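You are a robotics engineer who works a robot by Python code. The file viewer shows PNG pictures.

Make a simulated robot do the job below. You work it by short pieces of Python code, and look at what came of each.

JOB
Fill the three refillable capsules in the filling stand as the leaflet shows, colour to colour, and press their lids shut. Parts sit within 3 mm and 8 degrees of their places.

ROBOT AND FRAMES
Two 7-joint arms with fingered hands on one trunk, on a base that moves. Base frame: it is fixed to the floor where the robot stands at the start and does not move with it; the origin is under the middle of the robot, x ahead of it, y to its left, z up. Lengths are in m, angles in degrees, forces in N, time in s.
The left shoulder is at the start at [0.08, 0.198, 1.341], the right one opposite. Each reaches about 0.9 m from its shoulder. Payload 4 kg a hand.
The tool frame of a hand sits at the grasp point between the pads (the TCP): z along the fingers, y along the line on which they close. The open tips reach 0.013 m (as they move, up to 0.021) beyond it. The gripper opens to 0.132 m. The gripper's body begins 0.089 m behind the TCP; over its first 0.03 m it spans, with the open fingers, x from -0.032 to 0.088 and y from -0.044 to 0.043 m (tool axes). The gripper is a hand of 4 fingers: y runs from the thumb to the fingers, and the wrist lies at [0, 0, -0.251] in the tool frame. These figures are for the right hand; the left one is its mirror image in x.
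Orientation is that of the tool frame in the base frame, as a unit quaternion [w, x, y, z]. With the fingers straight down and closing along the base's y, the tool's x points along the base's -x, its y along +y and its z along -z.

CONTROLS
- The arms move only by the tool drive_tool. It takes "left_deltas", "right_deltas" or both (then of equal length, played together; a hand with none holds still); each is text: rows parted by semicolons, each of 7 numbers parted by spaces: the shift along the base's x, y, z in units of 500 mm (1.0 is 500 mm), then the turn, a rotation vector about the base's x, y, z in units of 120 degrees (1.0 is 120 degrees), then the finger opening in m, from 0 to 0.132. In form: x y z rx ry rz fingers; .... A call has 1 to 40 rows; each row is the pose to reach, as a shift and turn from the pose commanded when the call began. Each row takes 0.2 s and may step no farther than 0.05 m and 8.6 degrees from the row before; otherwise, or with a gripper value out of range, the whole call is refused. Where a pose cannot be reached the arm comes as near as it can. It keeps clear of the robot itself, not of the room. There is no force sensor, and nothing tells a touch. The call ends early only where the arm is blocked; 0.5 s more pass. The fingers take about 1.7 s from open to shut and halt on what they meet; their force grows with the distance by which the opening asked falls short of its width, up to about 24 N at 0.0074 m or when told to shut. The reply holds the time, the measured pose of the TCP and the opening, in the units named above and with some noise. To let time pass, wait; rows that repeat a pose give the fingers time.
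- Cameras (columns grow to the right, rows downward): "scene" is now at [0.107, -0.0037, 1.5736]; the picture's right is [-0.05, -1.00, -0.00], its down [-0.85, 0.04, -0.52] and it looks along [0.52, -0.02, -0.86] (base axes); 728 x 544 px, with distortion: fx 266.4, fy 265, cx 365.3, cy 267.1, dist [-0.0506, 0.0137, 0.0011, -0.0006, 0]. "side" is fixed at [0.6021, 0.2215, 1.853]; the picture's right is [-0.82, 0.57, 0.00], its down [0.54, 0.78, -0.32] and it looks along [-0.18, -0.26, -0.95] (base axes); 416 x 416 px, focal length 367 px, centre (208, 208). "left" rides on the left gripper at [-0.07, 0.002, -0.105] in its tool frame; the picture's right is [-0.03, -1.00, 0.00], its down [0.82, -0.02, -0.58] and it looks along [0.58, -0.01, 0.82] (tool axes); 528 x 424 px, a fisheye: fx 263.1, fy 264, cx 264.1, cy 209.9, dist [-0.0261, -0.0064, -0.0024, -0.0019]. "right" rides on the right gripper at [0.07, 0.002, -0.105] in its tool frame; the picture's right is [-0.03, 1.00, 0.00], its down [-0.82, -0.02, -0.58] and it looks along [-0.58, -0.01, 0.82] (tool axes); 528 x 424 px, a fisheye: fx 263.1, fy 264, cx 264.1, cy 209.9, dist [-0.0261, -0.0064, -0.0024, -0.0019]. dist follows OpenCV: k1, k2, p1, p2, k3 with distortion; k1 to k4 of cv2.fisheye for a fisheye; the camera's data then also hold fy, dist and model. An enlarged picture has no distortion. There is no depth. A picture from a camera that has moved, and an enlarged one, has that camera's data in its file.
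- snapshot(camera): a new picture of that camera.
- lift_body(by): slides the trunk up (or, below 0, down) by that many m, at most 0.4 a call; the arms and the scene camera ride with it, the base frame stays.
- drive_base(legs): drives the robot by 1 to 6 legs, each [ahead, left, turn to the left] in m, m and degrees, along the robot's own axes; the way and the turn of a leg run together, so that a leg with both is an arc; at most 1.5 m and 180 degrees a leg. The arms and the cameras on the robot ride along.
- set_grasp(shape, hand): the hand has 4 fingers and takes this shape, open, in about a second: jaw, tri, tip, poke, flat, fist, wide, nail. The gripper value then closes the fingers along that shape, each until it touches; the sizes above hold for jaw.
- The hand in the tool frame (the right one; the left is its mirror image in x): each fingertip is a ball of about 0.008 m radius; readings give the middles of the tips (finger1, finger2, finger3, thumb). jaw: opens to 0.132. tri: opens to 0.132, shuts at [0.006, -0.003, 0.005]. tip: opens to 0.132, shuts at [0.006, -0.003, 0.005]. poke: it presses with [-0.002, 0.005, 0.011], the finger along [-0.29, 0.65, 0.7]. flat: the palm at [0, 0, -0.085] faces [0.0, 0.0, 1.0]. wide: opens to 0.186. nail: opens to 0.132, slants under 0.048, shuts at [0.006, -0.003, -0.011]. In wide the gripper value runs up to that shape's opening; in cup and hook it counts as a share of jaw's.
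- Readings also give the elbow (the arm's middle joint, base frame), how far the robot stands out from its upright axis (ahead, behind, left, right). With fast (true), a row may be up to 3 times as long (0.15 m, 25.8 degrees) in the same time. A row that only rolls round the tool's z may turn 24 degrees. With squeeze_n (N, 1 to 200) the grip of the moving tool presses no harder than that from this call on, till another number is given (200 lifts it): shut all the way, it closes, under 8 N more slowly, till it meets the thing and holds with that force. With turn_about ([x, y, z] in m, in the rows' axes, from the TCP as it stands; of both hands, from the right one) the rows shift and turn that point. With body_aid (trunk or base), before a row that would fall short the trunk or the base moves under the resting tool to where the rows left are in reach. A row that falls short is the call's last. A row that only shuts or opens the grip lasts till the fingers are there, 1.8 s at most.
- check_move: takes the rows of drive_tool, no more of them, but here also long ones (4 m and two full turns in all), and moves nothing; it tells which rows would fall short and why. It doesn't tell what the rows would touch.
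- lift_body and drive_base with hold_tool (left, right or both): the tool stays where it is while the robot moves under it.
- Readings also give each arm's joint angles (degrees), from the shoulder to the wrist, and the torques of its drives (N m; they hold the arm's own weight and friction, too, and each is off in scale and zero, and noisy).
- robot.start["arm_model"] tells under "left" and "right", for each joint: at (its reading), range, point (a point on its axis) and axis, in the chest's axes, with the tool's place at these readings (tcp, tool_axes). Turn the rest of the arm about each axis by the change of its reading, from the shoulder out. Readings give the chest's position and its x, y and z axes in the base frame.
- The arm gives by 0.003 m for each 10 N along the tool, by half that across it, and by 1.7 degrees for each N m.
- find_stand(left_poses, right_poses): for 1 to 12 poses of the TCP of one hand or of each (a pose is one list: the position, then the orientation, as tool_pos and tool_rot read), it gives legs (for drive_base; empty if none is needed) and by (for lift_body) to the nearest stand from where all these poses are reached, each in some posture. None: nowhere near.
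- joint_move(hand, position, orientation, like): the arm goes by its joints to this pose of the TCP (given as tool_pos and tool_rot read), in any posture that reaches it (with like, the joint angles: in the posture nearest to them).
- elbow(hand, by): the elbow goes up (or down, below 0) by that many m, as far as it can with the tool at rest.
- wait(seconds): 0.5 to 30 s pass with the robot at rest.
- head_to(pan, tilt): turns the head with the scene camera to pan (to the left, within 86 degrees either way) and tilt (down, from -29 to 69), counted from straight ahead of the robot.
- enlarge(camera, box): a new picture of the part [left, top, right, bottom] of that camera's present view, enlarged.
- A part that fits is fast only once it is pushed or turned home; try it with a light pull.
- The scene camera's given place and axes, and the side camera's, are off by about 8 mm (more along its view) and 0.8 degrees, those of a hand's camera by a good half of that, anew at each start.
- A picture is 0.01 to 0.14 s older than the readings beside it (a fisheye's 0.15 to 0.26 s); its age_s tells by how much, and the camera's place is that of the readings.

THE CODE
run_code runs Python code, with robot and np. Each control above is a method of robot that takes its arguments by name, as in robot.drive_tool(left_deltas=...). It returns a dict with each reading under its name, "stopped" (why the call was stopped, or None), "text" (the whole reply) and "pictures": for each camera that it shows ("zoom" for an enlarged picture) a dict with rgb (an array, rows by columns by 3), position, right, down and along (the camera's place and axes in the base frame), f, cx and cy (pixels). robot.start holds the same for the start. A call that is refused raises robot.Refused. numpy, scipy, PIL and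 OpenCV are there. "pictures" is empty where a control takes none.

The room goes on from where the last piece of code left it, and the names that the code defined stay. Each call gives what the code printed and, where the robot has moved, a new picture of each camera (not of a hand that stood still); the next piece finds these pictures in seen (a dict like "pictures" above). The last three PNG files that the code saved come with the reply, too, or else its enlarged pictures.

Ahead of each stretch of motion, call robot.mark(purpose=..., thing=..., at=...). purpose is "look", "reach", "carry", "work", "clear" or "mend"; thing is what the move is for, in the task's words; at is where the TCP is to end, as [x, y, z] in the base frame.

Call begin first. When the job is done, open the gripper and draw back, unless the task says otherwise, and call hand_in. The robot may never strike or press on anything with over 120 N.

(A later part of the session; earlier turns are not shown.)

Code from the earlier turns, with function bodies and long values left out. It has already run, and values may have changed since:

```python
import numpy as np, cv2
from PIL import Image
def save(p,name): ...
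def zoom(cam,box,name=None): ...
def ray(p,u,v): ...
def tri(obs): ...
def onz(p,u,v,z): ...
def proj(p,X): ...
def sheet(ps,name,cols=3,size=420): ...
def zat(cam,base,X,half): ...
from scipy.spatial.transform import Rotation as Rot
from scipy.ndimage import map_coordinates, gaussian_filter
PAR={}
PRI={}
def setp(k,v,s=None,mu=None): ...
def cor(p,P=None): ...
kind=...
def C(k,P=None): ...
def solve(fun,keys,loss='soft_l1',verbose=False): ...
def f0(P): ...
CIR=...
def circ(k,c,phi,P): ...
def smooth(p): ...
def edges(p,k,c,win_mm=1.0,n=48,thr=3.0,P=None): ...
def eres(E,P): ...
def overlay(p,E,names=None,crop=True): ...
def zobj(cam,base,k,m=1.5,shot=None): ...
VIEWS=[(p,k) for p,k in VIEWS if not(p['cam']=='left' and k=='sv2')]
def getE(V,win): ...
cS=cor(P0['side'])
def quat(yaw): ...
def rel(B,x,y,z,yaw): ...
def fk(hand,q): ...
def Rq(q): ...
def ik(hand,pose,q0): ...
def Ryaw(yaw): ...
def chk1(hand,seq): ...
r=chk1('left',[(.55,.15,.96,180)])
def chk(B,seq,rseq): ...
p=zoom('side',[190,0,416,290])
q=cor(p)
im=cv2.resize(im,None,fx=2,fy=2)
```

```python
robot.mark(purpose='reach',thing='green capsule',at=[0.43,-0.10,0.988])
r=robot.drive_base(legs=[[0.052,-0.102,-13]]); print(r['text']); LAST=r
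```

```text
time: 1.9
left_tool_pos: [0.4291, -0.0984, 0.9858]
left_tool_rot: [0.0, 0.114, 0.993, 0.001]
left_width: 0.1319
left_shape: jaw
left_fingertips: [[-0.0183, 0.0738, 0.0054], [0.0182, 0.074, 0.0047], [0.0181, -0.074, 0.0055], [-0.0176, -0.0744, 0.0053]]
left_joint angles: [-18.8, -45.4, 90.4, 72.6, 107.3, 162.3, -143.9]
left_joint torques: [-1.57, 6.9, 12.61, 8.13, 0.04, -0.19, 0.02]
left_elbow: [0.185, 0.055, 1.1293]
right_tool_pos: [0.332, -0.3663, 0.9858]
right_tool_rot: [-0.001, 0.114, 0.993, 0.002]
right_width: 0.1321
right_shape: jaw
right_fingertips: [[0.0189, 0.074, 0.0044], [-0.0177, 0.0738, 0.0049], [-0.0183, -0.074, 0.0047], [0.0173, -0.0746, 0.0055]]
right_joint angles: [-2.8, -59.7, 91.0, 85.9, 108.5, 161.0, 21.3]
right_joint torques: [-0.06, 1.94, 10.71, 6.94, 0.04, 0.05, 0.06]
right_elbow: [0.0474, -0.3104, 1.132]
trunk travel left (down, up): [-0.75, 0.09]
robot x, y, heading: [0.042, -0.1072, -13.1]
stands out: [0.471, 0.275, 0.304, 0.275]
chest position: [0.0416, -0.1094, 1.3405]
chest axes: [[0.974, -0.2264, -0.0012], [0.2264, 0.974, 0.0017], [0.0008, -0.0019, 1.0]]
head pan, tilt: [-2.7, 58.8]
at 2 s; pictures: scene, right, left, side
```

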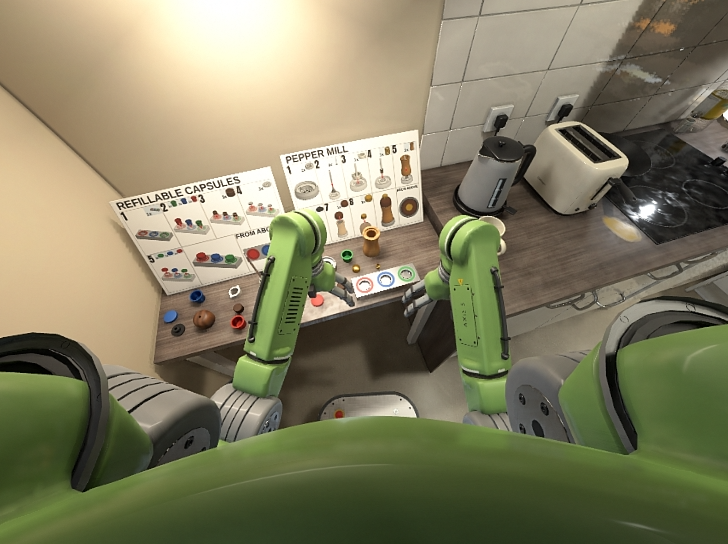

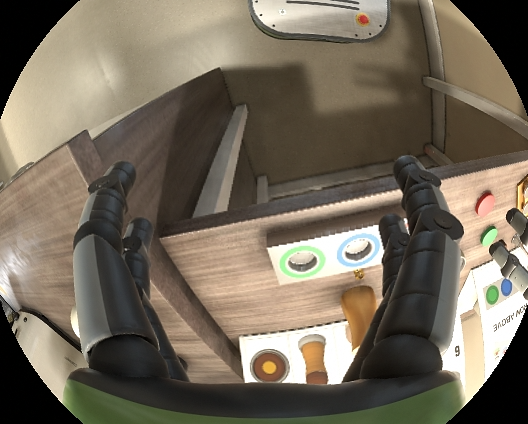

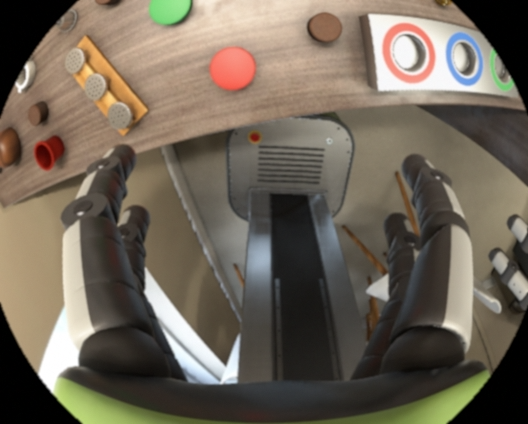

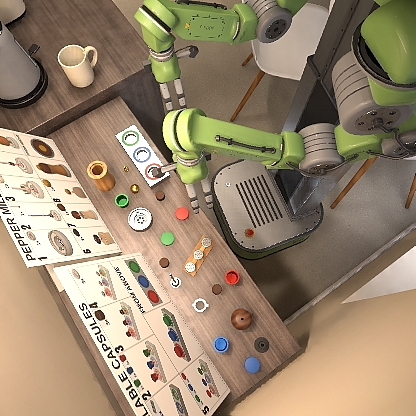

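```python
NS=[0]
def newshot(cam,st=.0004,sr=.1):
    NS[0]+=1; s=f'{cam[0].upper()}{NS[0]}'
    for i in range(3): setp(f'{s}.t{i}',0,st); setp(f'{s}.r{i}',0,np.radians(sr))
    return s
for c in ('scene','left','right'):
    s=newshot(c,.001,.2)
    for p,k in VIEWS:
        if p['cam']==c: p['shot']=s
def look(cam,names,base=None):
    b=dict(base or robot.snapshot(camera=cam)['pictures'][cam]); b['cam']=cam; s=newshot(cam) if cam!='side' else None
    return [(zobj(cam,b,k,shot=s),k) for k in names]
V=look('scene',['redhole','bluehole','greenhole','gcup','rcup','bcup','blid','puck3'])+look('left',['rlid','puck1','redhole','bluehole','sv1','sv2','sv3','rcup'])+look('right',['greenhole','bluehole','rlid'])
print({a:b for a,b in V[8][0].items() if a not in('rgb','sm')}); print(seen['left']['position'],seen['left']['along'])
def fitshots(V,wins=(3,2,1,.7),extra=[]):
    keys=[f'{s}.{a}{i}' for s in {p['shot'] for p,k in V if p['shot']} for a in 'tr' for i in range(3)]+extra
    old={k:PRI.get(k) for k in keys}
    for k in keys:
        if k not in extra: PRI[k]=(0,old[k][1]*8)
    for win in wins:
        E=getE(V,win); solve(lambda P:eres(E,P),keys)
    for k in keys:
        if old[k]: PRI[k]=old[k]
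    return E
E=fitshots(V); sheet([overlay(p,E) for p,k in V],'a.png',5,290)
print({k:round(v,4) for k,v in PAR.items() if k[0].isupper() and v})
```

```text
{'position': array([ 0.4982, -0.1143,  1.0927]), 'right': array([-0.2026, -0.9793, -0.0027]), 'down': array([-0.7989,  0.1637,  0.5789]), 'along': array([-0.5664,  0.1195, -0.8154]), 'f': 1270.8, 'cx': 487.5, 'cy': 1057.8, 'age_s': 0.235, 'cam': 'left', 'shot': 'L5'}
[ 0.4982 -0.1143  1.0927] [-0.5664  0.1195 -0.8154]
{'S4.t0': -0.0022, 'S4.r0': -0.0002, 'S4.t1': 0.001, 'S4.r1': 0.0004, 'S4.t2': 0.0011, 'S4.r2': -0.0002, 'L5.t0': -0.006, 'L5.r0': -0.0088, 'L5.t1': -0.0004, 'L5.r1': 0.0076, 'L5.t2': -0.0014, 'L5.r2': 0.0036, 'R6.t0': 0.003, 'R6.r0': 0.0036, 'R6.t1': 0.0002, 'R6.r1': 0.0002, 'R6.t2': -0.0, 'R6.r2': 0.0001}
at 2 s; pictures: a.png
```

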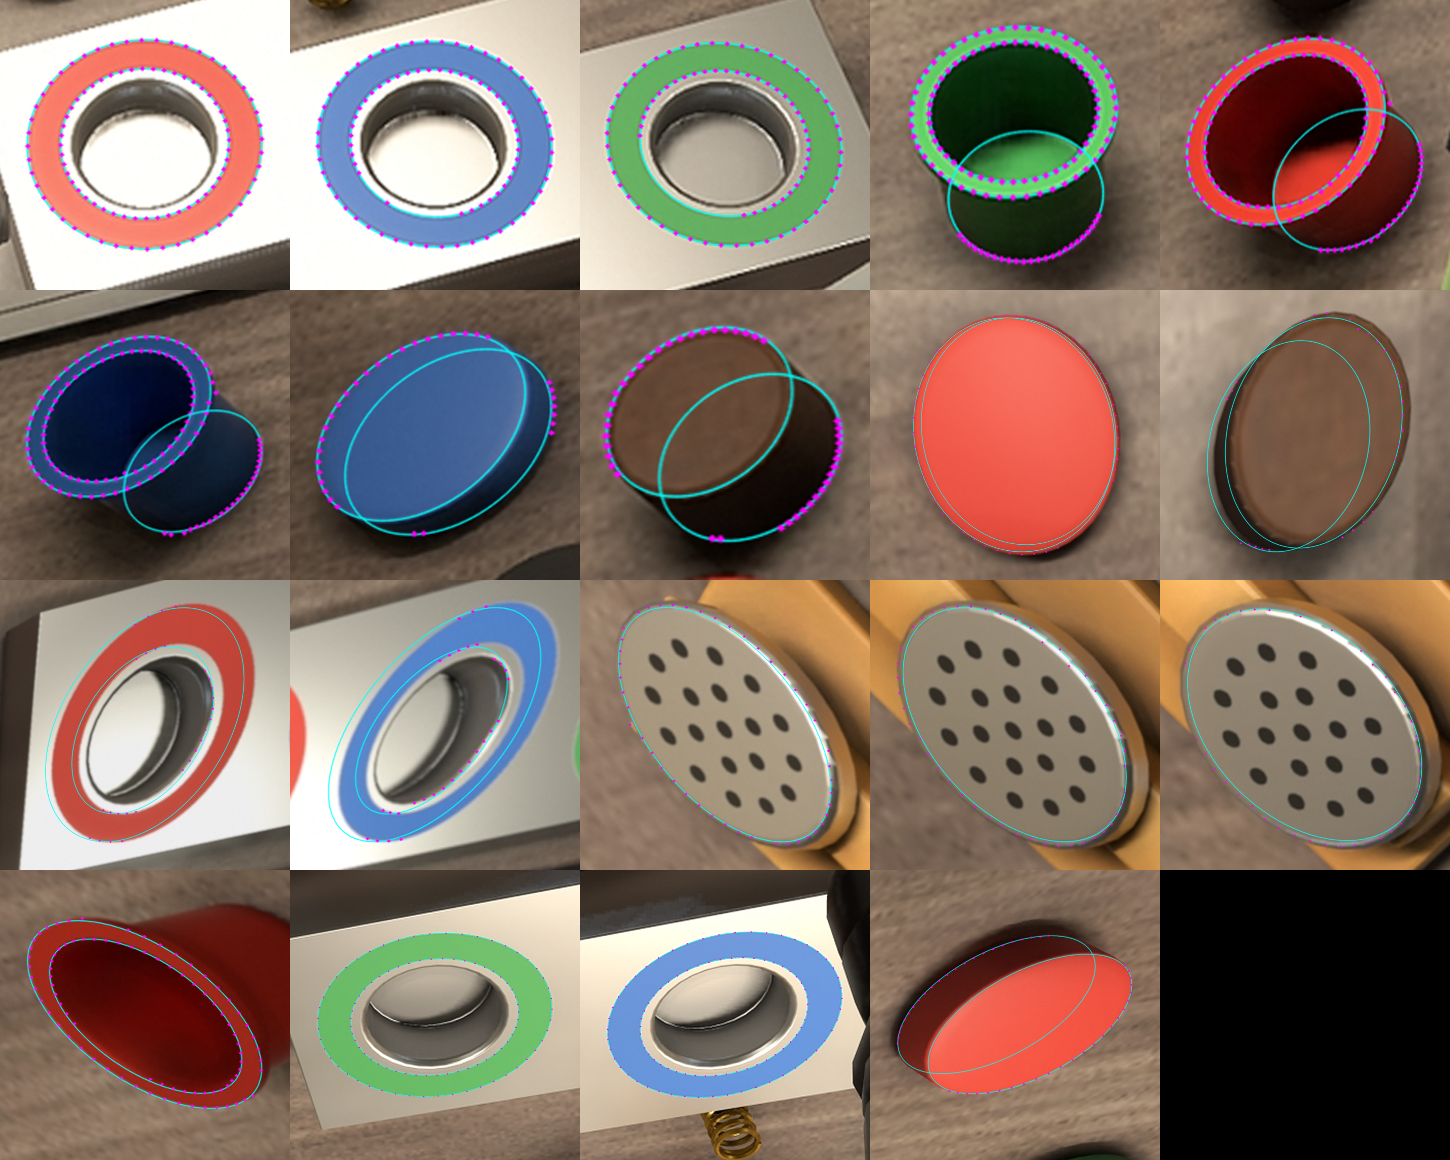

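```python
def arcphi(q,k,c,n,P):
    X=C(k,P); arc=CIR[kind[k]][c][1]; d=np.array(q['position'])-X; a0=np.arctan2(d[1],d[0])
    if arc=='all': return np.linspace(0,2*np.pi,n,endpoint=False)
    if arc=='near': return a0+np.linspace(-1.1,1.1,n//2)
    return a0+np.pi+np.linspace(-1.45,1.45,n//2)
def UN(q,k,c,phi,P):
    U=proj(q,circ(k,c,phi,P)); T=proj(q,circ(k,c,phi+1e-3,P))-U
    N=np.stack([T[:,1],-T[:,0]],1); return U,N/np.linalg.norm(N,axis=1)[:,None]
def cnames(p,k): return [c for c in CIR[kind[k]] if not(kind[k]=='cup' and c=='rb' and (p['cam'] in('side','left') or p.get('norb')))]
def coarse(p,k,rng=5.0):
    q=cor(p); X=C(k); ppm=q['f']/max((X-q['position'])@q['along'],1e-3)/1000
    UNs=[UN(q,k,c,arcphi(q,k,c,48,PAR),PAR) for c in cnames(p,k)]; U=np.vstack([a for a,b in UNs]); N=np.vstack([b for a,b in UNs])
    s=max(1.0,0.25*ppm); im=gaussian_filter(smooth(p),(s,s,0)); gy,gx=np.gradient(im,axis=(0,1)); H,W=im.shape[:2]
    g=np.arange(-rng*ppm,rng*ppm+.1,s); D=np.stack(np.meshgrid(g,g),-1).reshape(-1,2)
    G=np.floor(U[None]+D[:,None]).astype(int); ok=(G[...,0]>=0)&(G[...,0]<W)&(G[...,1]>=0)&(G[...,1]<H); G[...,0]=G[...,0].clip(0,W-1); G[...,1]=G[...,1].clip(0,H-1)
    v=np.linalg.norm(gx[G[...,1],G[...,0]]*N[None,:,0:1]+gy[G[...,1],G[...,0]]*N[None,:,1:2],axis=-1)
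    return D[(np.sqrt(v)*ok).sum(1).argmax()]
def edges(p,k,c,win_mm=1.0,n=48,thr=None,P=None,shift=(0,0)):
    P=P or PAR; q=cor(p,P); X=C(k,P); phi=arcphi(q,k,c,n,P); U,N=UN(q,k,c,phi,P); U=U+shift
    ppm=q['f']/max((X-q['position'])@q['along'],1e-3)/1000
    if thr is None: thr=min(3.0,12/ppm)
    w=max(2.5,win_mm*ppm); s=np.arange(-w-1,w+1.01,0.5)
    G=U[:,None,:]+s[None,:,None]*N[:,None,:]; im=smooth(p); H,W=im.shape[:2]
    ok=(G[...,0].min(1)>1)&(G[...,0].max(1)<W-2)&(G[...,1].min(1)>1)&(G[...,1].max(1)<H-2)
    V=np.stack([map_coordinates(im[...,j],[G[...,1]-.5,G[...,0]-.5],order=1,mode='nearest') for j in range(3)],-1)
    g=np.linalg.norm(V[:,2:]-V[:,:-2],axis=-1); ss=s[1:-1]; i=g.argmax(1); ar=np.arange(len(phi))
    ok&=(i>0)&(i<len(ss)-1)&(g[ar,i]>thr); i=np.clip(i,1,len(ss)-2); off=np.zeros(len(phi))
    for j in ar:
        gg=g[j]-0.6*g[j,i[j]]; lo=hi=i[j]
        while lo>0 and gg[lo-1]>0: lo-=1
        while hi<len(ss)-1 and gg[hi+1]>0: hi+=1
        off[j]=(ss[lo:hi+1]*gg[lo:hi+1]).sum()/max(gg[lo:hi+1].sum(),1e-9)
    Q=U+off[:,None]*N
    return dict(p=p,k=k,c=c,phi=phi[ok],Q=Q[ok],N=N[ok],sig=np.hypot(0.6,0.15*ppm),ppm=ppm,w=1 if kind[k] in('hole','cup') and c!='rb' else .5)
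def getE(V,win,rng=0):
    E=[]
    for p,k in V:
        sh=coarse(p,k,rng) if rng else (0,0)
        E+=[edges(p,k,c,win,shift=sh) for c in cnames(p,k)]
    return E
def shotkeys(V): return [f'{s}.{a}{i}' for s in sorted({p['shot'] for p,k in V if p['shot']}) for a in 'tr' for i in range(3)]
def fitshots(V,rng=5,extra=[]):
    keys=shotkeys(V); old={k:PRI[k] for k in keys}
    for k in keys: PRI[k]=(0,old[k][1]*8); PAR[k]=0.
    for win,g in ((1,rng),(1,0),(.7,0)):
        E=getE(V,win,g); solve(lambda P:eres(E,P),keys+extra)
    PRI.update(old); return E
E=fitshots(V); VIEWS+=V; EALL=getE(VIEWS,.7)
def full(show=True):
    global SD
    keys=[k for k in PAR if not k.startswith('held')]
    SD=solve(lambda P:eres(EALL,P),keys)
    if show:
        for s in ['scene','side','left','right']+sorted({p['shot'] for p,k in VIEWS if p['shot']},key=lambda s:int(s[1:])):
            print(s,np.round([PAR[f'{s}.t{i}']*1000 for i in range(3)],1),np.round([np.degrees(PAR[f'{s}.r{i}']) for i in range(3)],2), np.round([SD[f'{s}.t{i}']*1000 for i in range(3)],1) if s.islower() else '')
        print({k:round(PAR[k],4) for k in PAR if k.split('.')[0] in('table','hole','cup','lid','puck','sv')})
        print(' '.join(f'{k}{C(k)[:2]}' for k in kind),'sd',[round(SD[k]*1000,1) for k in('greenhole.x','greenhole.y','hole.z')],'med',np.median(np.abs(eres(EALL,PAR))))
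import time; t=time.time(); full(); print(time.time()-t)
sheet([overlay(p,EALL) for p,k in V[8:]],'a.png',4,300)
```

```text
scene [  3.3   2.5 -21.4] [ 0.12 -0.32  1.21] [1.8 2.1 2.5]
side [-4.5 -2.2 -4.4] [0.1  0.06 0.11] [2.8 2.3 3.9]
left [-2.4 -0.8  3.9] [-0.19 -0.28 -0.13] [2.1 2.1 2.1]
right [ 0.1 -0.8 -0.7] [ 0.01 -0.06  0.05] [1.8 1.9 2. ]
S1 [-0.1 -0.2 -0.7] [ 0.04 -0.04  0.04] 
L2 [ 1.7  0.3 -0.7] [ 0.06 -0.01  0.09] 
R3 [-0.4 -0.4 -0.7] [-0.14 -0.01 -0.  ] 
S4 [0.  0.  0.1] [-0.01  0.    0.01] 
L5 [-0.3 -0.1  0.2] [-0.03 -0.02 -0.03] 
R6 [0.1 0.  0.1] [ 0.03 -0.    0.  ] 
{'lid.z': 0.8712, 'puck.z': 0.8784, 'cup.z': 0.8884, 'hole.z': 0.8868, 'sv.z': 0.8787, 'table': 0.8605, 'hole.ro': 0.0269, 'hole.ri': 0.0193, 'cup.ro': 0.0185, 'cup.ri': 0.0152, 'cup.rb': 0.0143, 'lid.r': 0.0185, 'lid.dz': 0.001, 'lid.t': 0.0085, 'puck.r': 0.0128, 'puck.dz': 0.0005, 'sv.r': 0.0128, 'sv.t': 0.004}
glid[ 0.5591 -0.0437] rlid[ 0.4859 -0.0811] blid[0.5615 0.3488] puck1[ 0.5077 -0.1602] puck2[0.6026 0.0089] puck3[0.5272 0.1476] gcup[ 0.6054 -0.2045] rcup[0.4773 0.1462] bcup[0.5977 0.2644] redhole[ 0.4842 -0.2277] bluehole[ 0.4838 -0.2936] greenhole[ 0.4834 -0.3595] sv1[0.5518 0.0602] sv2[0.515  0.0447] sv3[0.4782 0.0292] sd [np.float64(2.2), np.float64(2.1), np.float64(2.2)] med 0.176033379766664
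7.601475715637207
at 2 s; pictures: a.png
```

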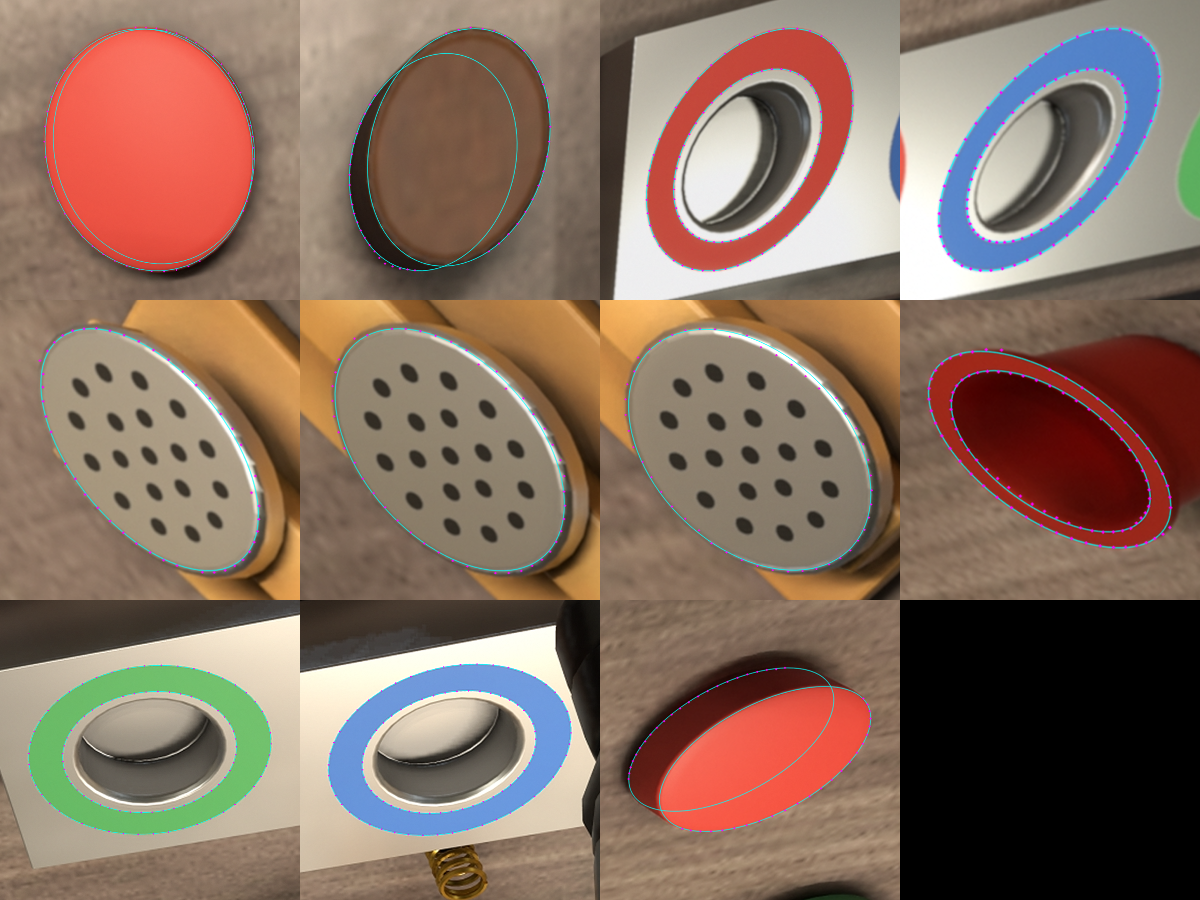

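```python
from scipy.interpolate import PchipInterpolator
def yawof(q):
    m=Rq(q).as_matrix(); return np.degrees(np.arctan2(-m[1,0],-m[0,0]))
CMD={h:np.r_[LAST[h+'_tool_pos'],yawof(LAST[h+'_tool_rot']),0.132,0,0] for h in('left','right')}  # x y z yaw width tiltx tilty
def RC(c): return Rot.from_rotvec(np.radians([c[5],c[6],0]))*Ryaw(c[3])
def plan(hand,wps,step=.04,dyaw=8.0,n=None,ease=True):
    Wp=[CMD[hand].copy()]
    for w in wps:
        c=Wp[-1].copy()
        for i,v in enumerate(w):
            if v is not None: c[i]=v
        Wp.append(c)
    Wp=np.array(Wp); D=np.diff(Wp,axis=0)
    L=np.maximum.reduce([np.linalg.norm(D[:,:3],axis=1)/step,np.linalg.norm(D[:,[3,5,6]],axis=1)/dyaw,np.abs(D[:,4])/.03,np.full(len(D),.3)])
    s=np.r_[0,np.cumsum(L)]; F=PchipInterpolator(s,Wp) if len(s)>2 else (lambda t:Wp[0]+np.outer(np.atleast_1d(t)/s[-1],D[0]))
    tt=np.linspace(0,s[-1],400); Y=F(tt); dY=np.diff(Y,axis=0)
    l=np.r_[0,np.cumsum(np.maximum.reduce([np.linalg.norm(dY[:,:3],axis=1)/step,np.linalg.norm(dY[:,[3,5,6]],axis=1)/dyaw,np.abs(dY[:,4])/.03])+1e-9)]
    a=1.2 if ease and l[-1]>1.5 else 0
    N=n or max(1,int(np.ceil(l[-1]+a))); t=np.arange(1,N+1,dtype=float)
    if a:
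        u=np.where(t<a,t*t/(2*a),np.where(t>N-a,N-a-(N-t)**2/(2*a),t-a/2))/(N-a)
    else: u=t/N
    return F(np.interp(u*l[-1],l,tt))
def rowtext(hand,R):
    c0=CMD[hand]; out=[]; prev=np.zeros(3)
    for c in R:
        rv=(RC(c)*RC(c0).inv()).as_rotvec()
        out.append(' '.join('%.5f'%v for v in list((c[:3]-c0[:3])/.5)+list(np.degrees(rv)/120)+[min(max(c[4],0),.132)]))
    return ';'.join(out)
def report(r,hand='left'):
    c=CMD[hand]; e=(Rq(r[hand+'_tool_rot'])*RC(c).inv()).as_rotvec()
    print('t',r['time'],'stopped',r['stopped'],hand,'cmd',c[:5],'meas',r[hand+'_tool_pos'],'err mm',np.round((np.array(r[hand+'_tool_pos'])-c[:3])*1000,1),'deg',np.round(np.degrees(e),2),'w',r[hand+'_width'])
    print('  tips',r[hand+'_fingertips'],'q',r[hand+'_joint angles'],'tau',r[hand+'_joint torques'],'chest',r['chest position'])
def run(rows,check=True,**kw):
    global LAST
    args={h+'_deltas':rowtext(h,R) for h,R in rows.items()}
    if check:
        t=robot.check_move(**args)['text']
        if 'would fall short' in t: raise RuntimeError(t)
    r=robot.drive_tool(**args,**kw); LAST=r
    for h,R in rows.items(): CMD[h]=R[-1].copy(); report(r,h)
    if r['stopped']: print(r['text']); raise RuntimeError('stopped')
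    return r
def go(*wps,step=.04,dyaw=8.0,n=None,ease=True,**kw): return run({'left':plan('left',wps,step,dyaw,n,ease)},**kw)
g=C('gcup')
Lr=plan('left',[(.54,-.165,.985,48,.075),(g[0],g[1],.94,90,.04)])
Rr=plan('right',[(.395,-.415,.972,22),(.385,-.47,.96,60)],n=len(Lr))
print(len(Lr)); print(robot.check_move(left_deltas=rowtext('left',Lr),right_deltas=rowtext('right',Rr))['text'])
robot.mark(purpose='reach',thing='green capsule',at=[float(g[0]),float(g[1]),.94])
r=run({'left':Lr,'right':Rr})
```

```text
15
every row is in reach
left fingertips at the last pose, as now bent (base frame): [[0.531, -0.185, 0.937], [0.531, -0.221, 0.937], [0.679, -0.221, 0.937], [0.679, -0.185, 0.936]]
right fingertips at the last pose, as now bent (base frame): [[0.311, -0.446, 0.957], [0.329, -0.415, 0.957], [0.457, -0.489, 0.957], [0.439, -0.52, 0.957]]
t 6.0 stopped None left cmd [ 0.6054 -0.2045  0.94   90.      0.04  ] meas [0.6059, -0.2034, 0.9418] err mm [0.5 1.1 1.8] deg [ 0.08 -0.08  0.32] w 0.0394
  tips [[-0.018, 0.0282, 0.0047], [0.018, 0.0282, 0.0057], [0.0174, -0.0284, 0.0052], [-0.0181, -0.0279, 0.0053]] q [-18.5, 16.8, 48.0, 44.6, 125.6, 140.5, -22.5] tau [-0.93, 18.12, 13.5, 8.29, -0.01, -0.14, -0.06] chest [0.044, -0.1075, 1.3269]
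t 6.0 stopped None right cmd [ 0.385 -0.47   0.96  60.     0.132] meas [0.3853, -0.4679, 0.9614] err mm [0.3 2.1 1.4] deg [0.2  0.11 0.  ] w 0.1321
  tips [[0.0189, 0.074, 0.0044], [-0.0177, 0.0738, 0.0049], [-0.0183, -0.074, 0.0047], [0.0173, -0.0746, 0.0055]] q [12.9, -40.8, 94.5, 58.9, 119.8, 148.1, -56.2] tau [0.09, 6.31, 12.54, 6.72, -0.01, 0.03, 0.02] chest [0.044, -0.1075, 1.3269]
at 6 s; pictures: scene, right, left, side
```

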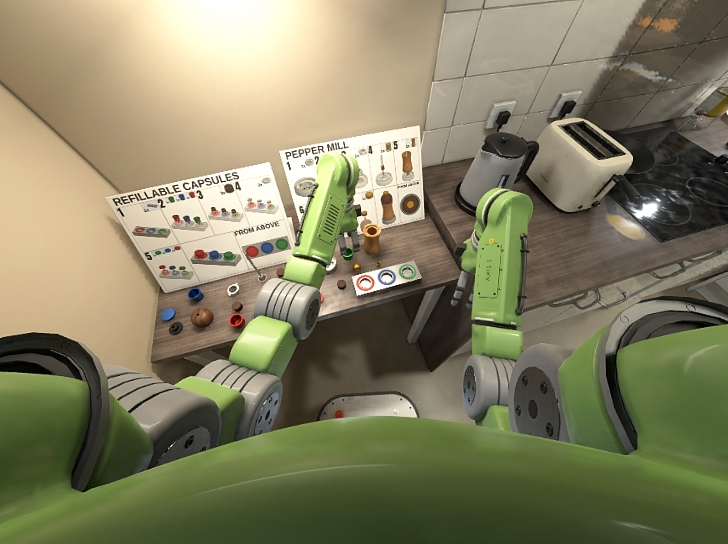

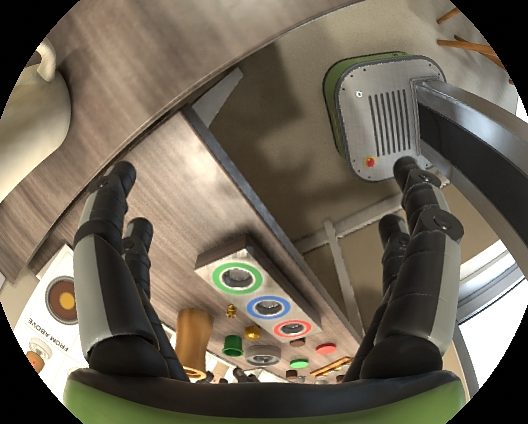

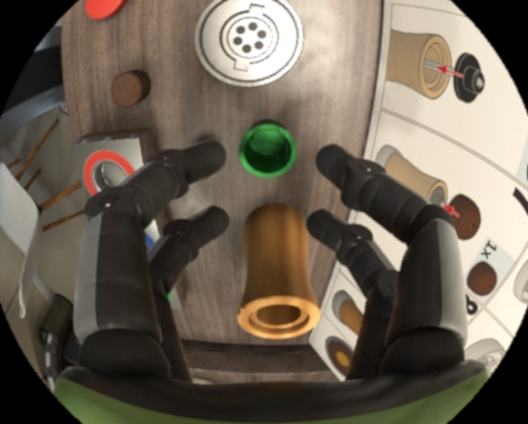

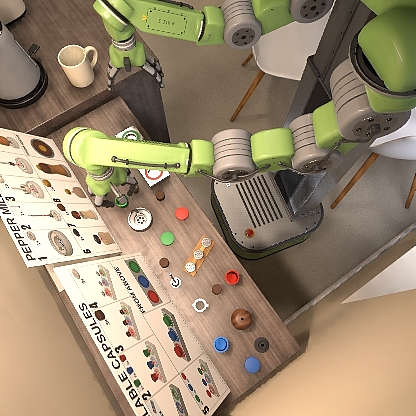

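```python
V=look('scene',['redhole','bluehole','greenhole','rcup','bcup','blid','puck3','puck1'])+look('left',['gcup','puck1'])+look('right',['greenhole','bluehole','redhole','gcup','rlid','glid'])
E=fitshots(V); VIEWS+=V; EALL+=getE(V,.7); full()
sheet([overlay(p,EALL) for p,k in V[8:]],'a.png',4,300)
def tipsW(r,hand='left'): return np.array(r[hand+'_tool_pos'])+Rq(r[hand+'_tool_rot']).apply(r[hand+'_fingertips'])
def sphere(q,X,rad,n=60):
    d=X-q['position']; D=np.linalg.norm(d); d=d/D; a=np.cross(d,[0.3,0.2,1]); a/=np.linalg.norm(a); b=np.cross(d,a); t=np.linspace(0,2*np.pi,n)
    return proj(q,X-d*rad*rad/D+rad*np.sqrt(1-(rad/D)**2)*(np.outer(np.cos(t),a)+np.outer(np.sin(t),b)))
def draw(im,U,col=(0,255,255),s=1): cv2.polylines(im,[np.int32((U*s-.5)*16)],False,col,1,cv2.LINE_AA,4)
def tipview(cam,box,r=None,shot=None):
    p=zoom(cam,box); p['cam']=cam; p['shot']=shot; q=cor(p); im=cv2.resize(p['rgb'],None,fx=2,fy=2,interpolation=cv2.INTER_CUBIC)
    for X in tipsW(r or LAST): draw(im,sphere(q,X,.008),s=2)
    return im,p
im,pt=tipview('left',[170,100,370,270]); Image.fromarray(im).save('b.png')
im2,_=tipview('scene',[325,222,375,272],shot=V[0][0]['shot']); im3,_=tipview('right',[190,345,270,400],shot=V[-1][0]['shot']); sheet([im2,im3],'c.png',2,760)
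```

```text
scene [  1.9   4.8 -23.5] [ 0.14 -0.32  1.16] [0.9 1.3 2.2]
side [-0.7 -1.5 -5.3] [ 0.12 -0.    0.08] [1.6 1.2 2.5]
left [-3.8  0.8  5.8] [-0.03 -0.33 -0.21] [0.4 1.3 1.8]
right [ 0.6 -2.6 -1.9] [ 0.02 -0.03  0.04] [0.6 1.4 1.8]
S1 [-0.4 -0.3 -0.3] [ 0.04 -0.04  0.05] 
L2 [ 1.2  0.7 -1.2] [0.03 0.05 0.12] 
R3 [ 0.3 -0.4 -0.7] [-0.17  0.01 -0.03] 
S4 [ 0.4 -0.1  0.1] [-0.01  0.    0.02] 
L5 [-0.1  0.2 -0.4] [-0.14  0.05 -0.  ] 
R6 [ 0.2  0.  -0.1] [ 0.03 -0.02 -0.01] 
S7 [-0.3  0.2 -0. ] [-0.   -0.   -0.01] 
L8 [-0.1 -0.3  0.8] [ 0.13 -0.09 -0.05] 
R9 [-0.2 -0.   0.2] [0.01 0.02 0.02] 
{'lid.z': 0.8709, 'puck.z': 0.878, 'cup.z': 0.8882, 'hole.z': 0.8865, 'sv.z': 0.8785, 'table': 0.8602, 'hole.ro': 0.0269, 'hole.ri': 0.0193, 'cup.ro': 0.0185, 'cup.ri': 0.0152, 'cup.rb': 0.0143, 'lid.r': 0.0185, 'lid.dz': 0.001, 'lid.t': 0.0085, 'puck.r': 0.0129, 'puck.dz': 0.0005, 'sv.r': 0.0128, 'sv.t': 0.004}
glid[ 0.5573 -0.0418] rlid[ 0.484  -0.0793] blid[0.5593 0.351 ] puck1[ 0.5059 -0.1586] puck2[0.6008 0.0108] puck3[0.5251 0.1497] gcup[ 0.6038 -0.2029] rcup[0.4752 0.1482] bcup[0.5956 0.2666] redhole[ 0.4825 -0.2262] bluehole[ 0.4821 -0.2922] greenhole[ 0.4817 -0.3582] sv1[0.5499 0.0621] sv2[0.5131 0.0466] sv3[0.4762 0.031 ] sd [np.float64(0.4), np.float64(0.4), np.float64(2.2)] med 0.1723265430935399
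at 6 s; pictures: a.png, b.png, c.png
```

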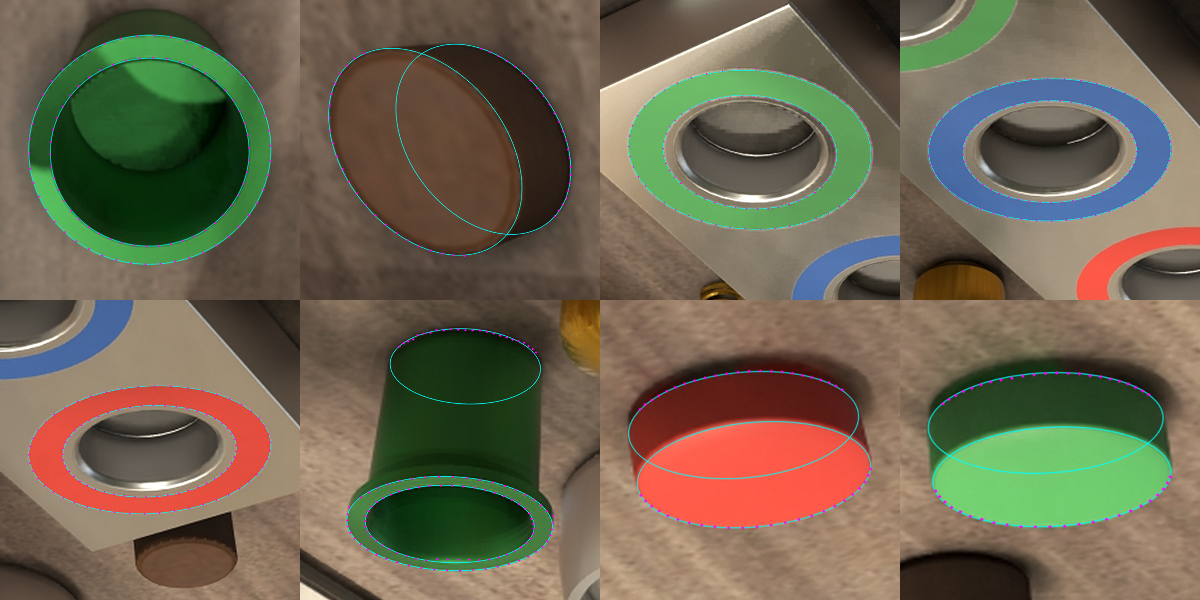

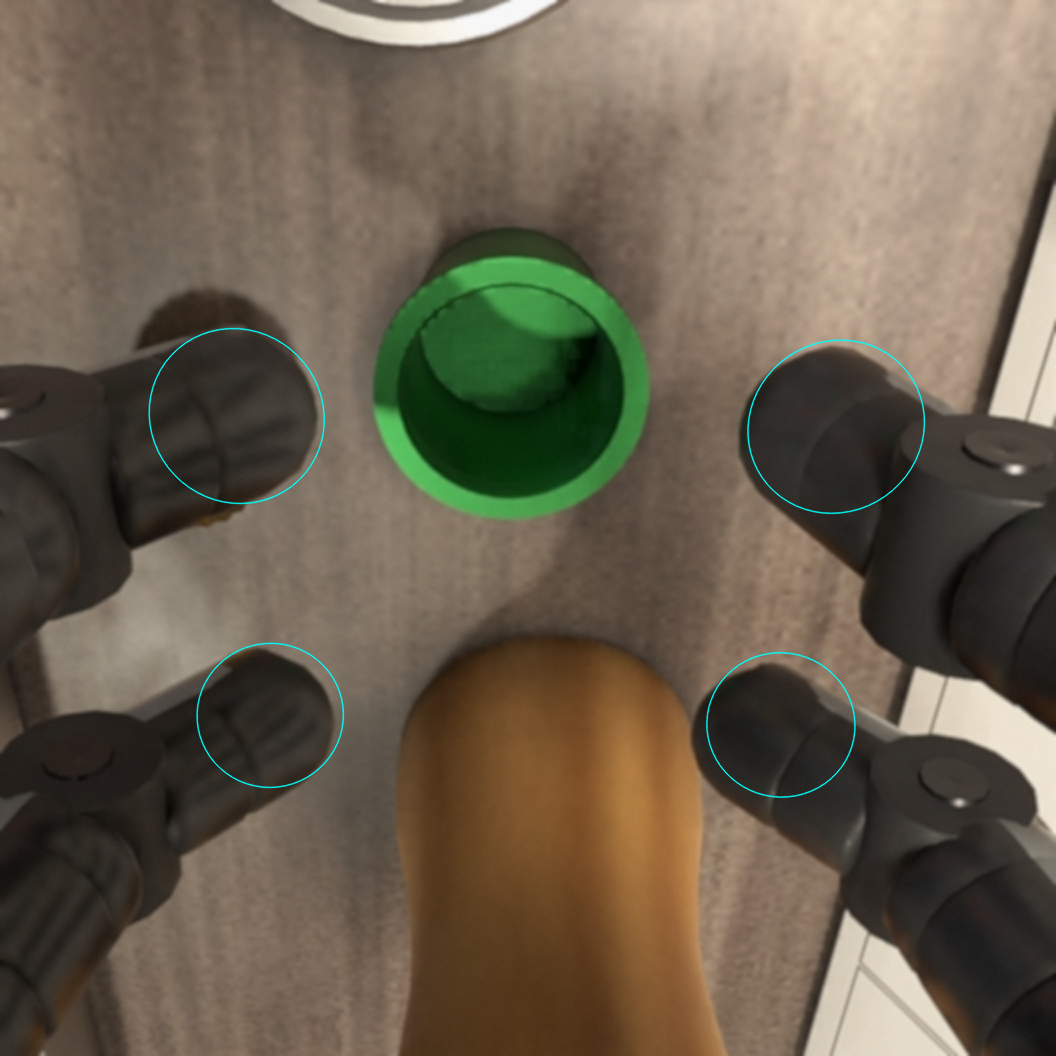

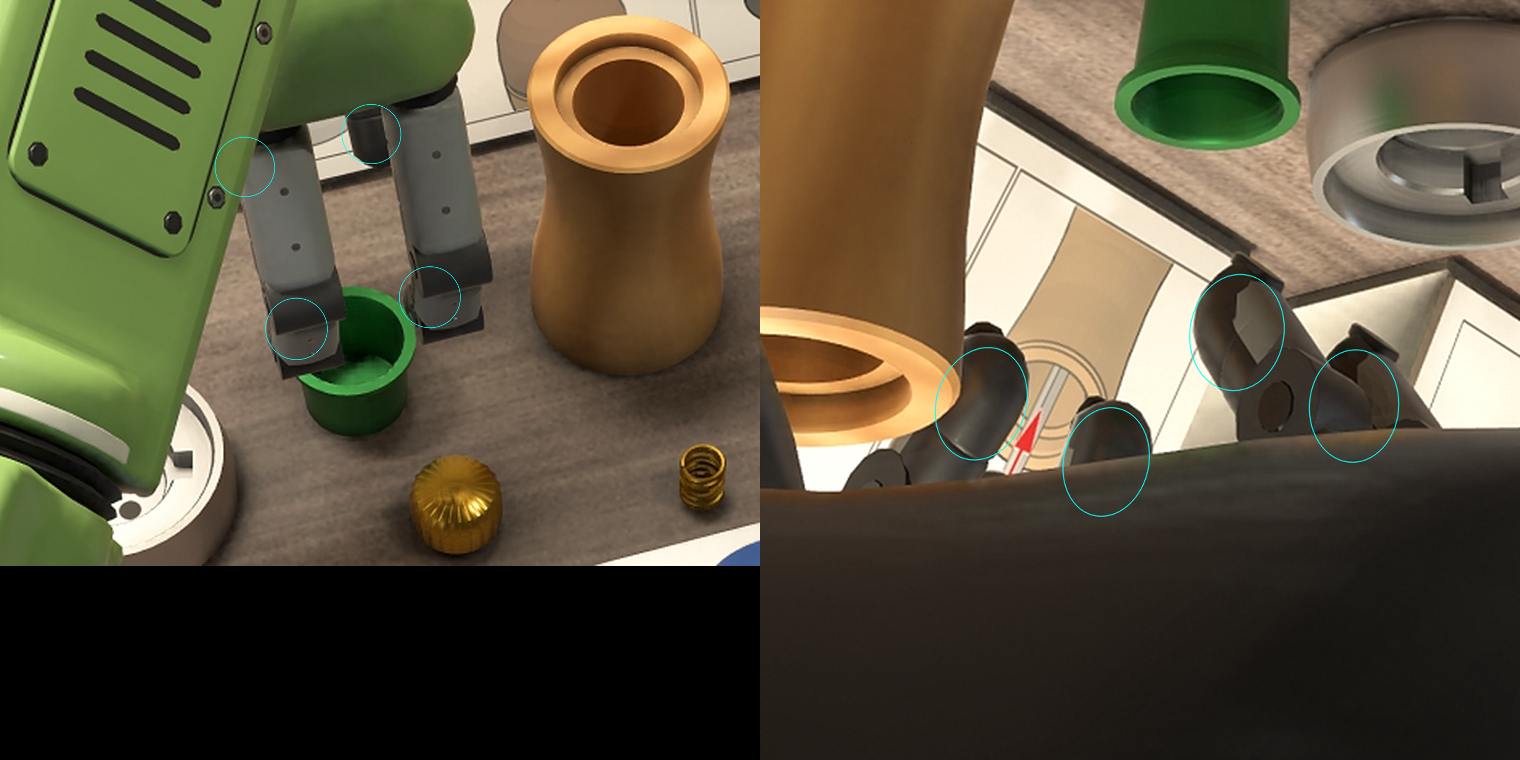

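```python
setp('tip.r',.008,.0003)
TIPS=[]
def addtips(p,r,which=range(4),span=1.25):
    n=len(TIPS); setp(f'tipw{n}',r['left_width']/2+.008,.0004)
    q=cor(dict(p,shot=None)); T=dict(p=dict(p,shot=None),n=n,pos=np.array(r['left_tool_pos']),R=Rq(r['left_tool_rot']).as_matrix(),obs=[])
    for j in which:
        X=tipX(T,j,PAR); U=sphere(q,X,.008,120)[:-1]; c=U.mean(0); mid=proj(q,tipX(T,j,PAR,0))[0]; dirn=(mid-c)/np.linalg.norm(mid-c)
        N=(U-c)/np.linalg.norm(U-c,axis=1)[:,None]; sel=N@dirn>np.cos(span); U=U[sel][::2];N=N[sel][::2]
        ppm=q['f']/((X-q['position'])@q['along'])/1000; s=np.arange(-1.6*ppm,1.6*ppm,.5); G=U[:,None]+s[None,:,None]*N[:,None]
        Vv=map_coordinates(smooth(p).mean(2),[G[...,1]-.5,G[...,0]-.5],order=1); g=np.gradient(Vv,axis=1); i=g.argmax(1); ok=(i>1)&(i<len(s)-2)&(g.max(1)>.4)
        Q=(U+s[i][:,None]*N)[ok]; T['obs'].append((j,np.array([ray(dict(p,position=np.zeros(3),right=np.eye(3)[0],down=np.eye(3)[1],along=np.eye(3)[2]),*u)[1] for u in Q]),Q))
    TIPS.append(T); return T
def tipX(T,j,P,f=1):
    sx,sy=[(-1,1),(1,1),(1,-1),(-1,-1)][j]; return T['pos']+T['R']@np.array([.018*sx,f*sy*P[f"tipw{T['n']}"],.005])
def tres(P):
    out=[]
    for T in TIPS:
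        q=cor(T['p'],P); Rm=np.stack([q['right'],q['down'],q['along']],1)
        for j,D,Q in T['obs']:
            if len(D): out.append((np.linalg.norm(np.cross(D@Rm.T,tipX(T,j,P)-q['position']),axis=1)-P['tip.r'])/.0004)
    return np.concatenate(out) if out else np.zeros(0)
def full(show=True):
    global SD
    keys=[k for k in PAR if not k.startswith('held')]
    SD=solve(lambda P:np.r_[eres(EALL,P),tres(P)],keys)
    if show:
        for s in ['scene','side','left','right']+sorted({p['shot'] for p,k in VIEWS if p['shot']},key=lambda s:int(s[1:]))[-9:]:
            print(s,np.round([PAR[f'{s}.t{i}']*1000 for i in range(3)],1),np.round([np.degrees(PAR[f'{s}.r{i}']) for i in range(3)],2), np.round([SD[f'{s}.t{i}']*1000 for i in range(3)],1) if s.islower() else '')
        print({k:round(PAR[k],4) for k in PAR if k.split('.')[0] in('table','hole','cup','lid','puck','sv','tip')})
        print(' '.join(f'{k}{C(k)[:2]}' for k in kind),'sd',[round(float(SD[k])*1000,1) for k in('greenhole.x','greenhole.y','hole.z')],'med',np.median(np.abs(eres(EALL,PAR))))
T=addtips(pt,LAST); full(); print(np.round(tres(PAR)*.4,2),PAR['tipw0'])
q=cor(T['p']); im=cv2.resize(pt['rgb'],None,fx=2,fy=2,interpolation=cv2.INTER_CUBIC)
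for j,D,Q in T['obs']:
    draw(im,sphere(q,tipX(T,j,PAR),PAR['tip.r']),s=2)
    for u in Q*2: cv2.circle(im,(int(u[0]),int(u[1])),2,(255,0,255),-1)
Image.fromarray(im).save('b.png')
def rings(p,X,lst,s=2):
    q=cor(p); im=cv2.resize(p['rgb'],None,fx=s,fy=s,interpolation=cv2.INTER_CUBIC); t=np.linspace(0,2*np.pi,90)
    for i,(r_,dz) in enumerate(lst): draw(im,proj(q,np.array(X)+np.stack([r_*np.cos(t),r_*np.sin(t),t*0+dz],1)),[(0,255,255),(255,255,0),(255,0,255),(255,255,255)][i%4],s)
    return im
hv=[p for p,k in VIEWS if k=='greenhole' and p['cam']=='right']; gv=[p for p,k in VIEWS if k=='gcup' and p['cam'] in('right','left')]
sheet([rings(hv[0],C('greenhole'),[(.017,0),(.016,-.001),(.016,-.014)]),rings(gv[0],C('gcup'),[(.0185,-.0025),(.0155,-.008),(.0155,-.0265)]),rings(gv[1],C('gcup'),[(.014,-.003),(.0135,-.026)]),rings(gv[2],C('gcup'),[(.0185,-.0025),(.0155,-.008),(.0155,-.0265)])],'c.png',2,700)
```

```text
scene [  3.7   5.6 -21.6] [ 0.14 -0.43  0.97] [0.8 0.8 1.3]
side [ 0.4 -1.9 -2.8] [ 0.12 -0.06 -0.13] [1.6 0.9 1.8]
left [-3.1  0.2  7.7] [-0.02 -0.16 -0.51] [0.2 0.3 0.5]
right [-0.6 -3.3 -0.2] [ 0.01  0.1  -0.13] [0.6 0.7 0.6]
S1 [-0.2 -0.1 -0.8] [ 0.01 -0.03  0.05] 
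L2 [ 1.3  1.1 -1. ] [-0.01  0.01  0.24] 
R3 [ 0.2 -0.7 -0.9] [-0.16  0.01 -0.04] 
S4 [ 0.4 -0.1  0.1] [-0.    0.    0.02] 
L5 [-0.2  0.1 -0.6] [-0.12  0.    0.11] 
R6 [0.4 0.3 0.2] [ 0.02 -0.02 -0.01] 
S7 [-0.4  0.2 -0. ] [ 0.   -0.   -0.01] 
L8 [-1.  -0.6  0.5] [ 0.14 -0.22  0.03] 
R9 [-0.5 -0.3 -0.1] [0.02 0.02 0.01] 
{'lid.z': 0.8692, 'puck.z': 0.8764, 'cup.z': 0.8865, 'hole.z': 0.8848, 'sv.z': 0.8768, 'table': 0.8586, 'hole.ro': 0.0269, 'hole.ri': 0.0193, 'cup.ro': 0.0185, 'cup.ri': 0.0152, 'cup.rb': 0.0143, 'lid.r': 0.0185, 'lid.dz': 0.001, 'lid.t': 0.0085, 'puck.r': 0.0129, 'puck.dz': 0.0005, 'sv.r': 0.0128, 'sv.t': 0.004, 'tip.r': 0.0079}
glid[ 0.5566 -0.0421] rlid[ 0.4835 -0.0799] blid[0.5571 0.3504] puck1[ 0.5057 -0.159 ] puck2[0.5998 0.0107] puck3[0.5237 0.1492] gcup[ 0.6037 -0.2028] rcup[0.4738 0.1474] bcup[0.5937 0.2663] redhole[ 0.4825 -0.2266] bluehole[ 0.4824 -0.2926] greenhole[ 0.4823 -0.3586] sv1[0.5488 0.0618] sv2[0.512  0.0461] sv3[0.4753 0.0304] sd [0.4, 0.4, 0.7] med 0.17222196650402988
[ 1.76  1.43  0.73  0.36  0.08  0.05  0.02  0.07  0.01  0.04  0.05  0.15
  0.14  0.03 -0.01 -0.05 -0.2  -0.09 -0.07 -0.07 -0.26 -0.28 -0.31 -0.34
 -0.26 -0.16  0.01 -0.15 -0.14 -0.04 -0.05 -0.08 -0.22 -0.15 -0.2  -0.15
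 -0.04 -0.03 -0.    0.04  0.09  0.04  0.12  0.1   0.08  0.08 -0.02  0.09
 -0.11 -0.1  -0.19 -0.18 -0.16 -0.16 -0.26 -0.27  0.11 -0.02 -0.03  0.38
  0.17  0.06  0.05  0.04  0.05  0.06  0.08  0.11  0.14  0.09  0.04  0.
  0.06  0.02 -0.01 -0.04 -0.06 -0.09 -0.12 -0.23 -0.26 -0.2   0.69] 0.027674124495411817
at 6 s; pictures: b.png, c.png
```

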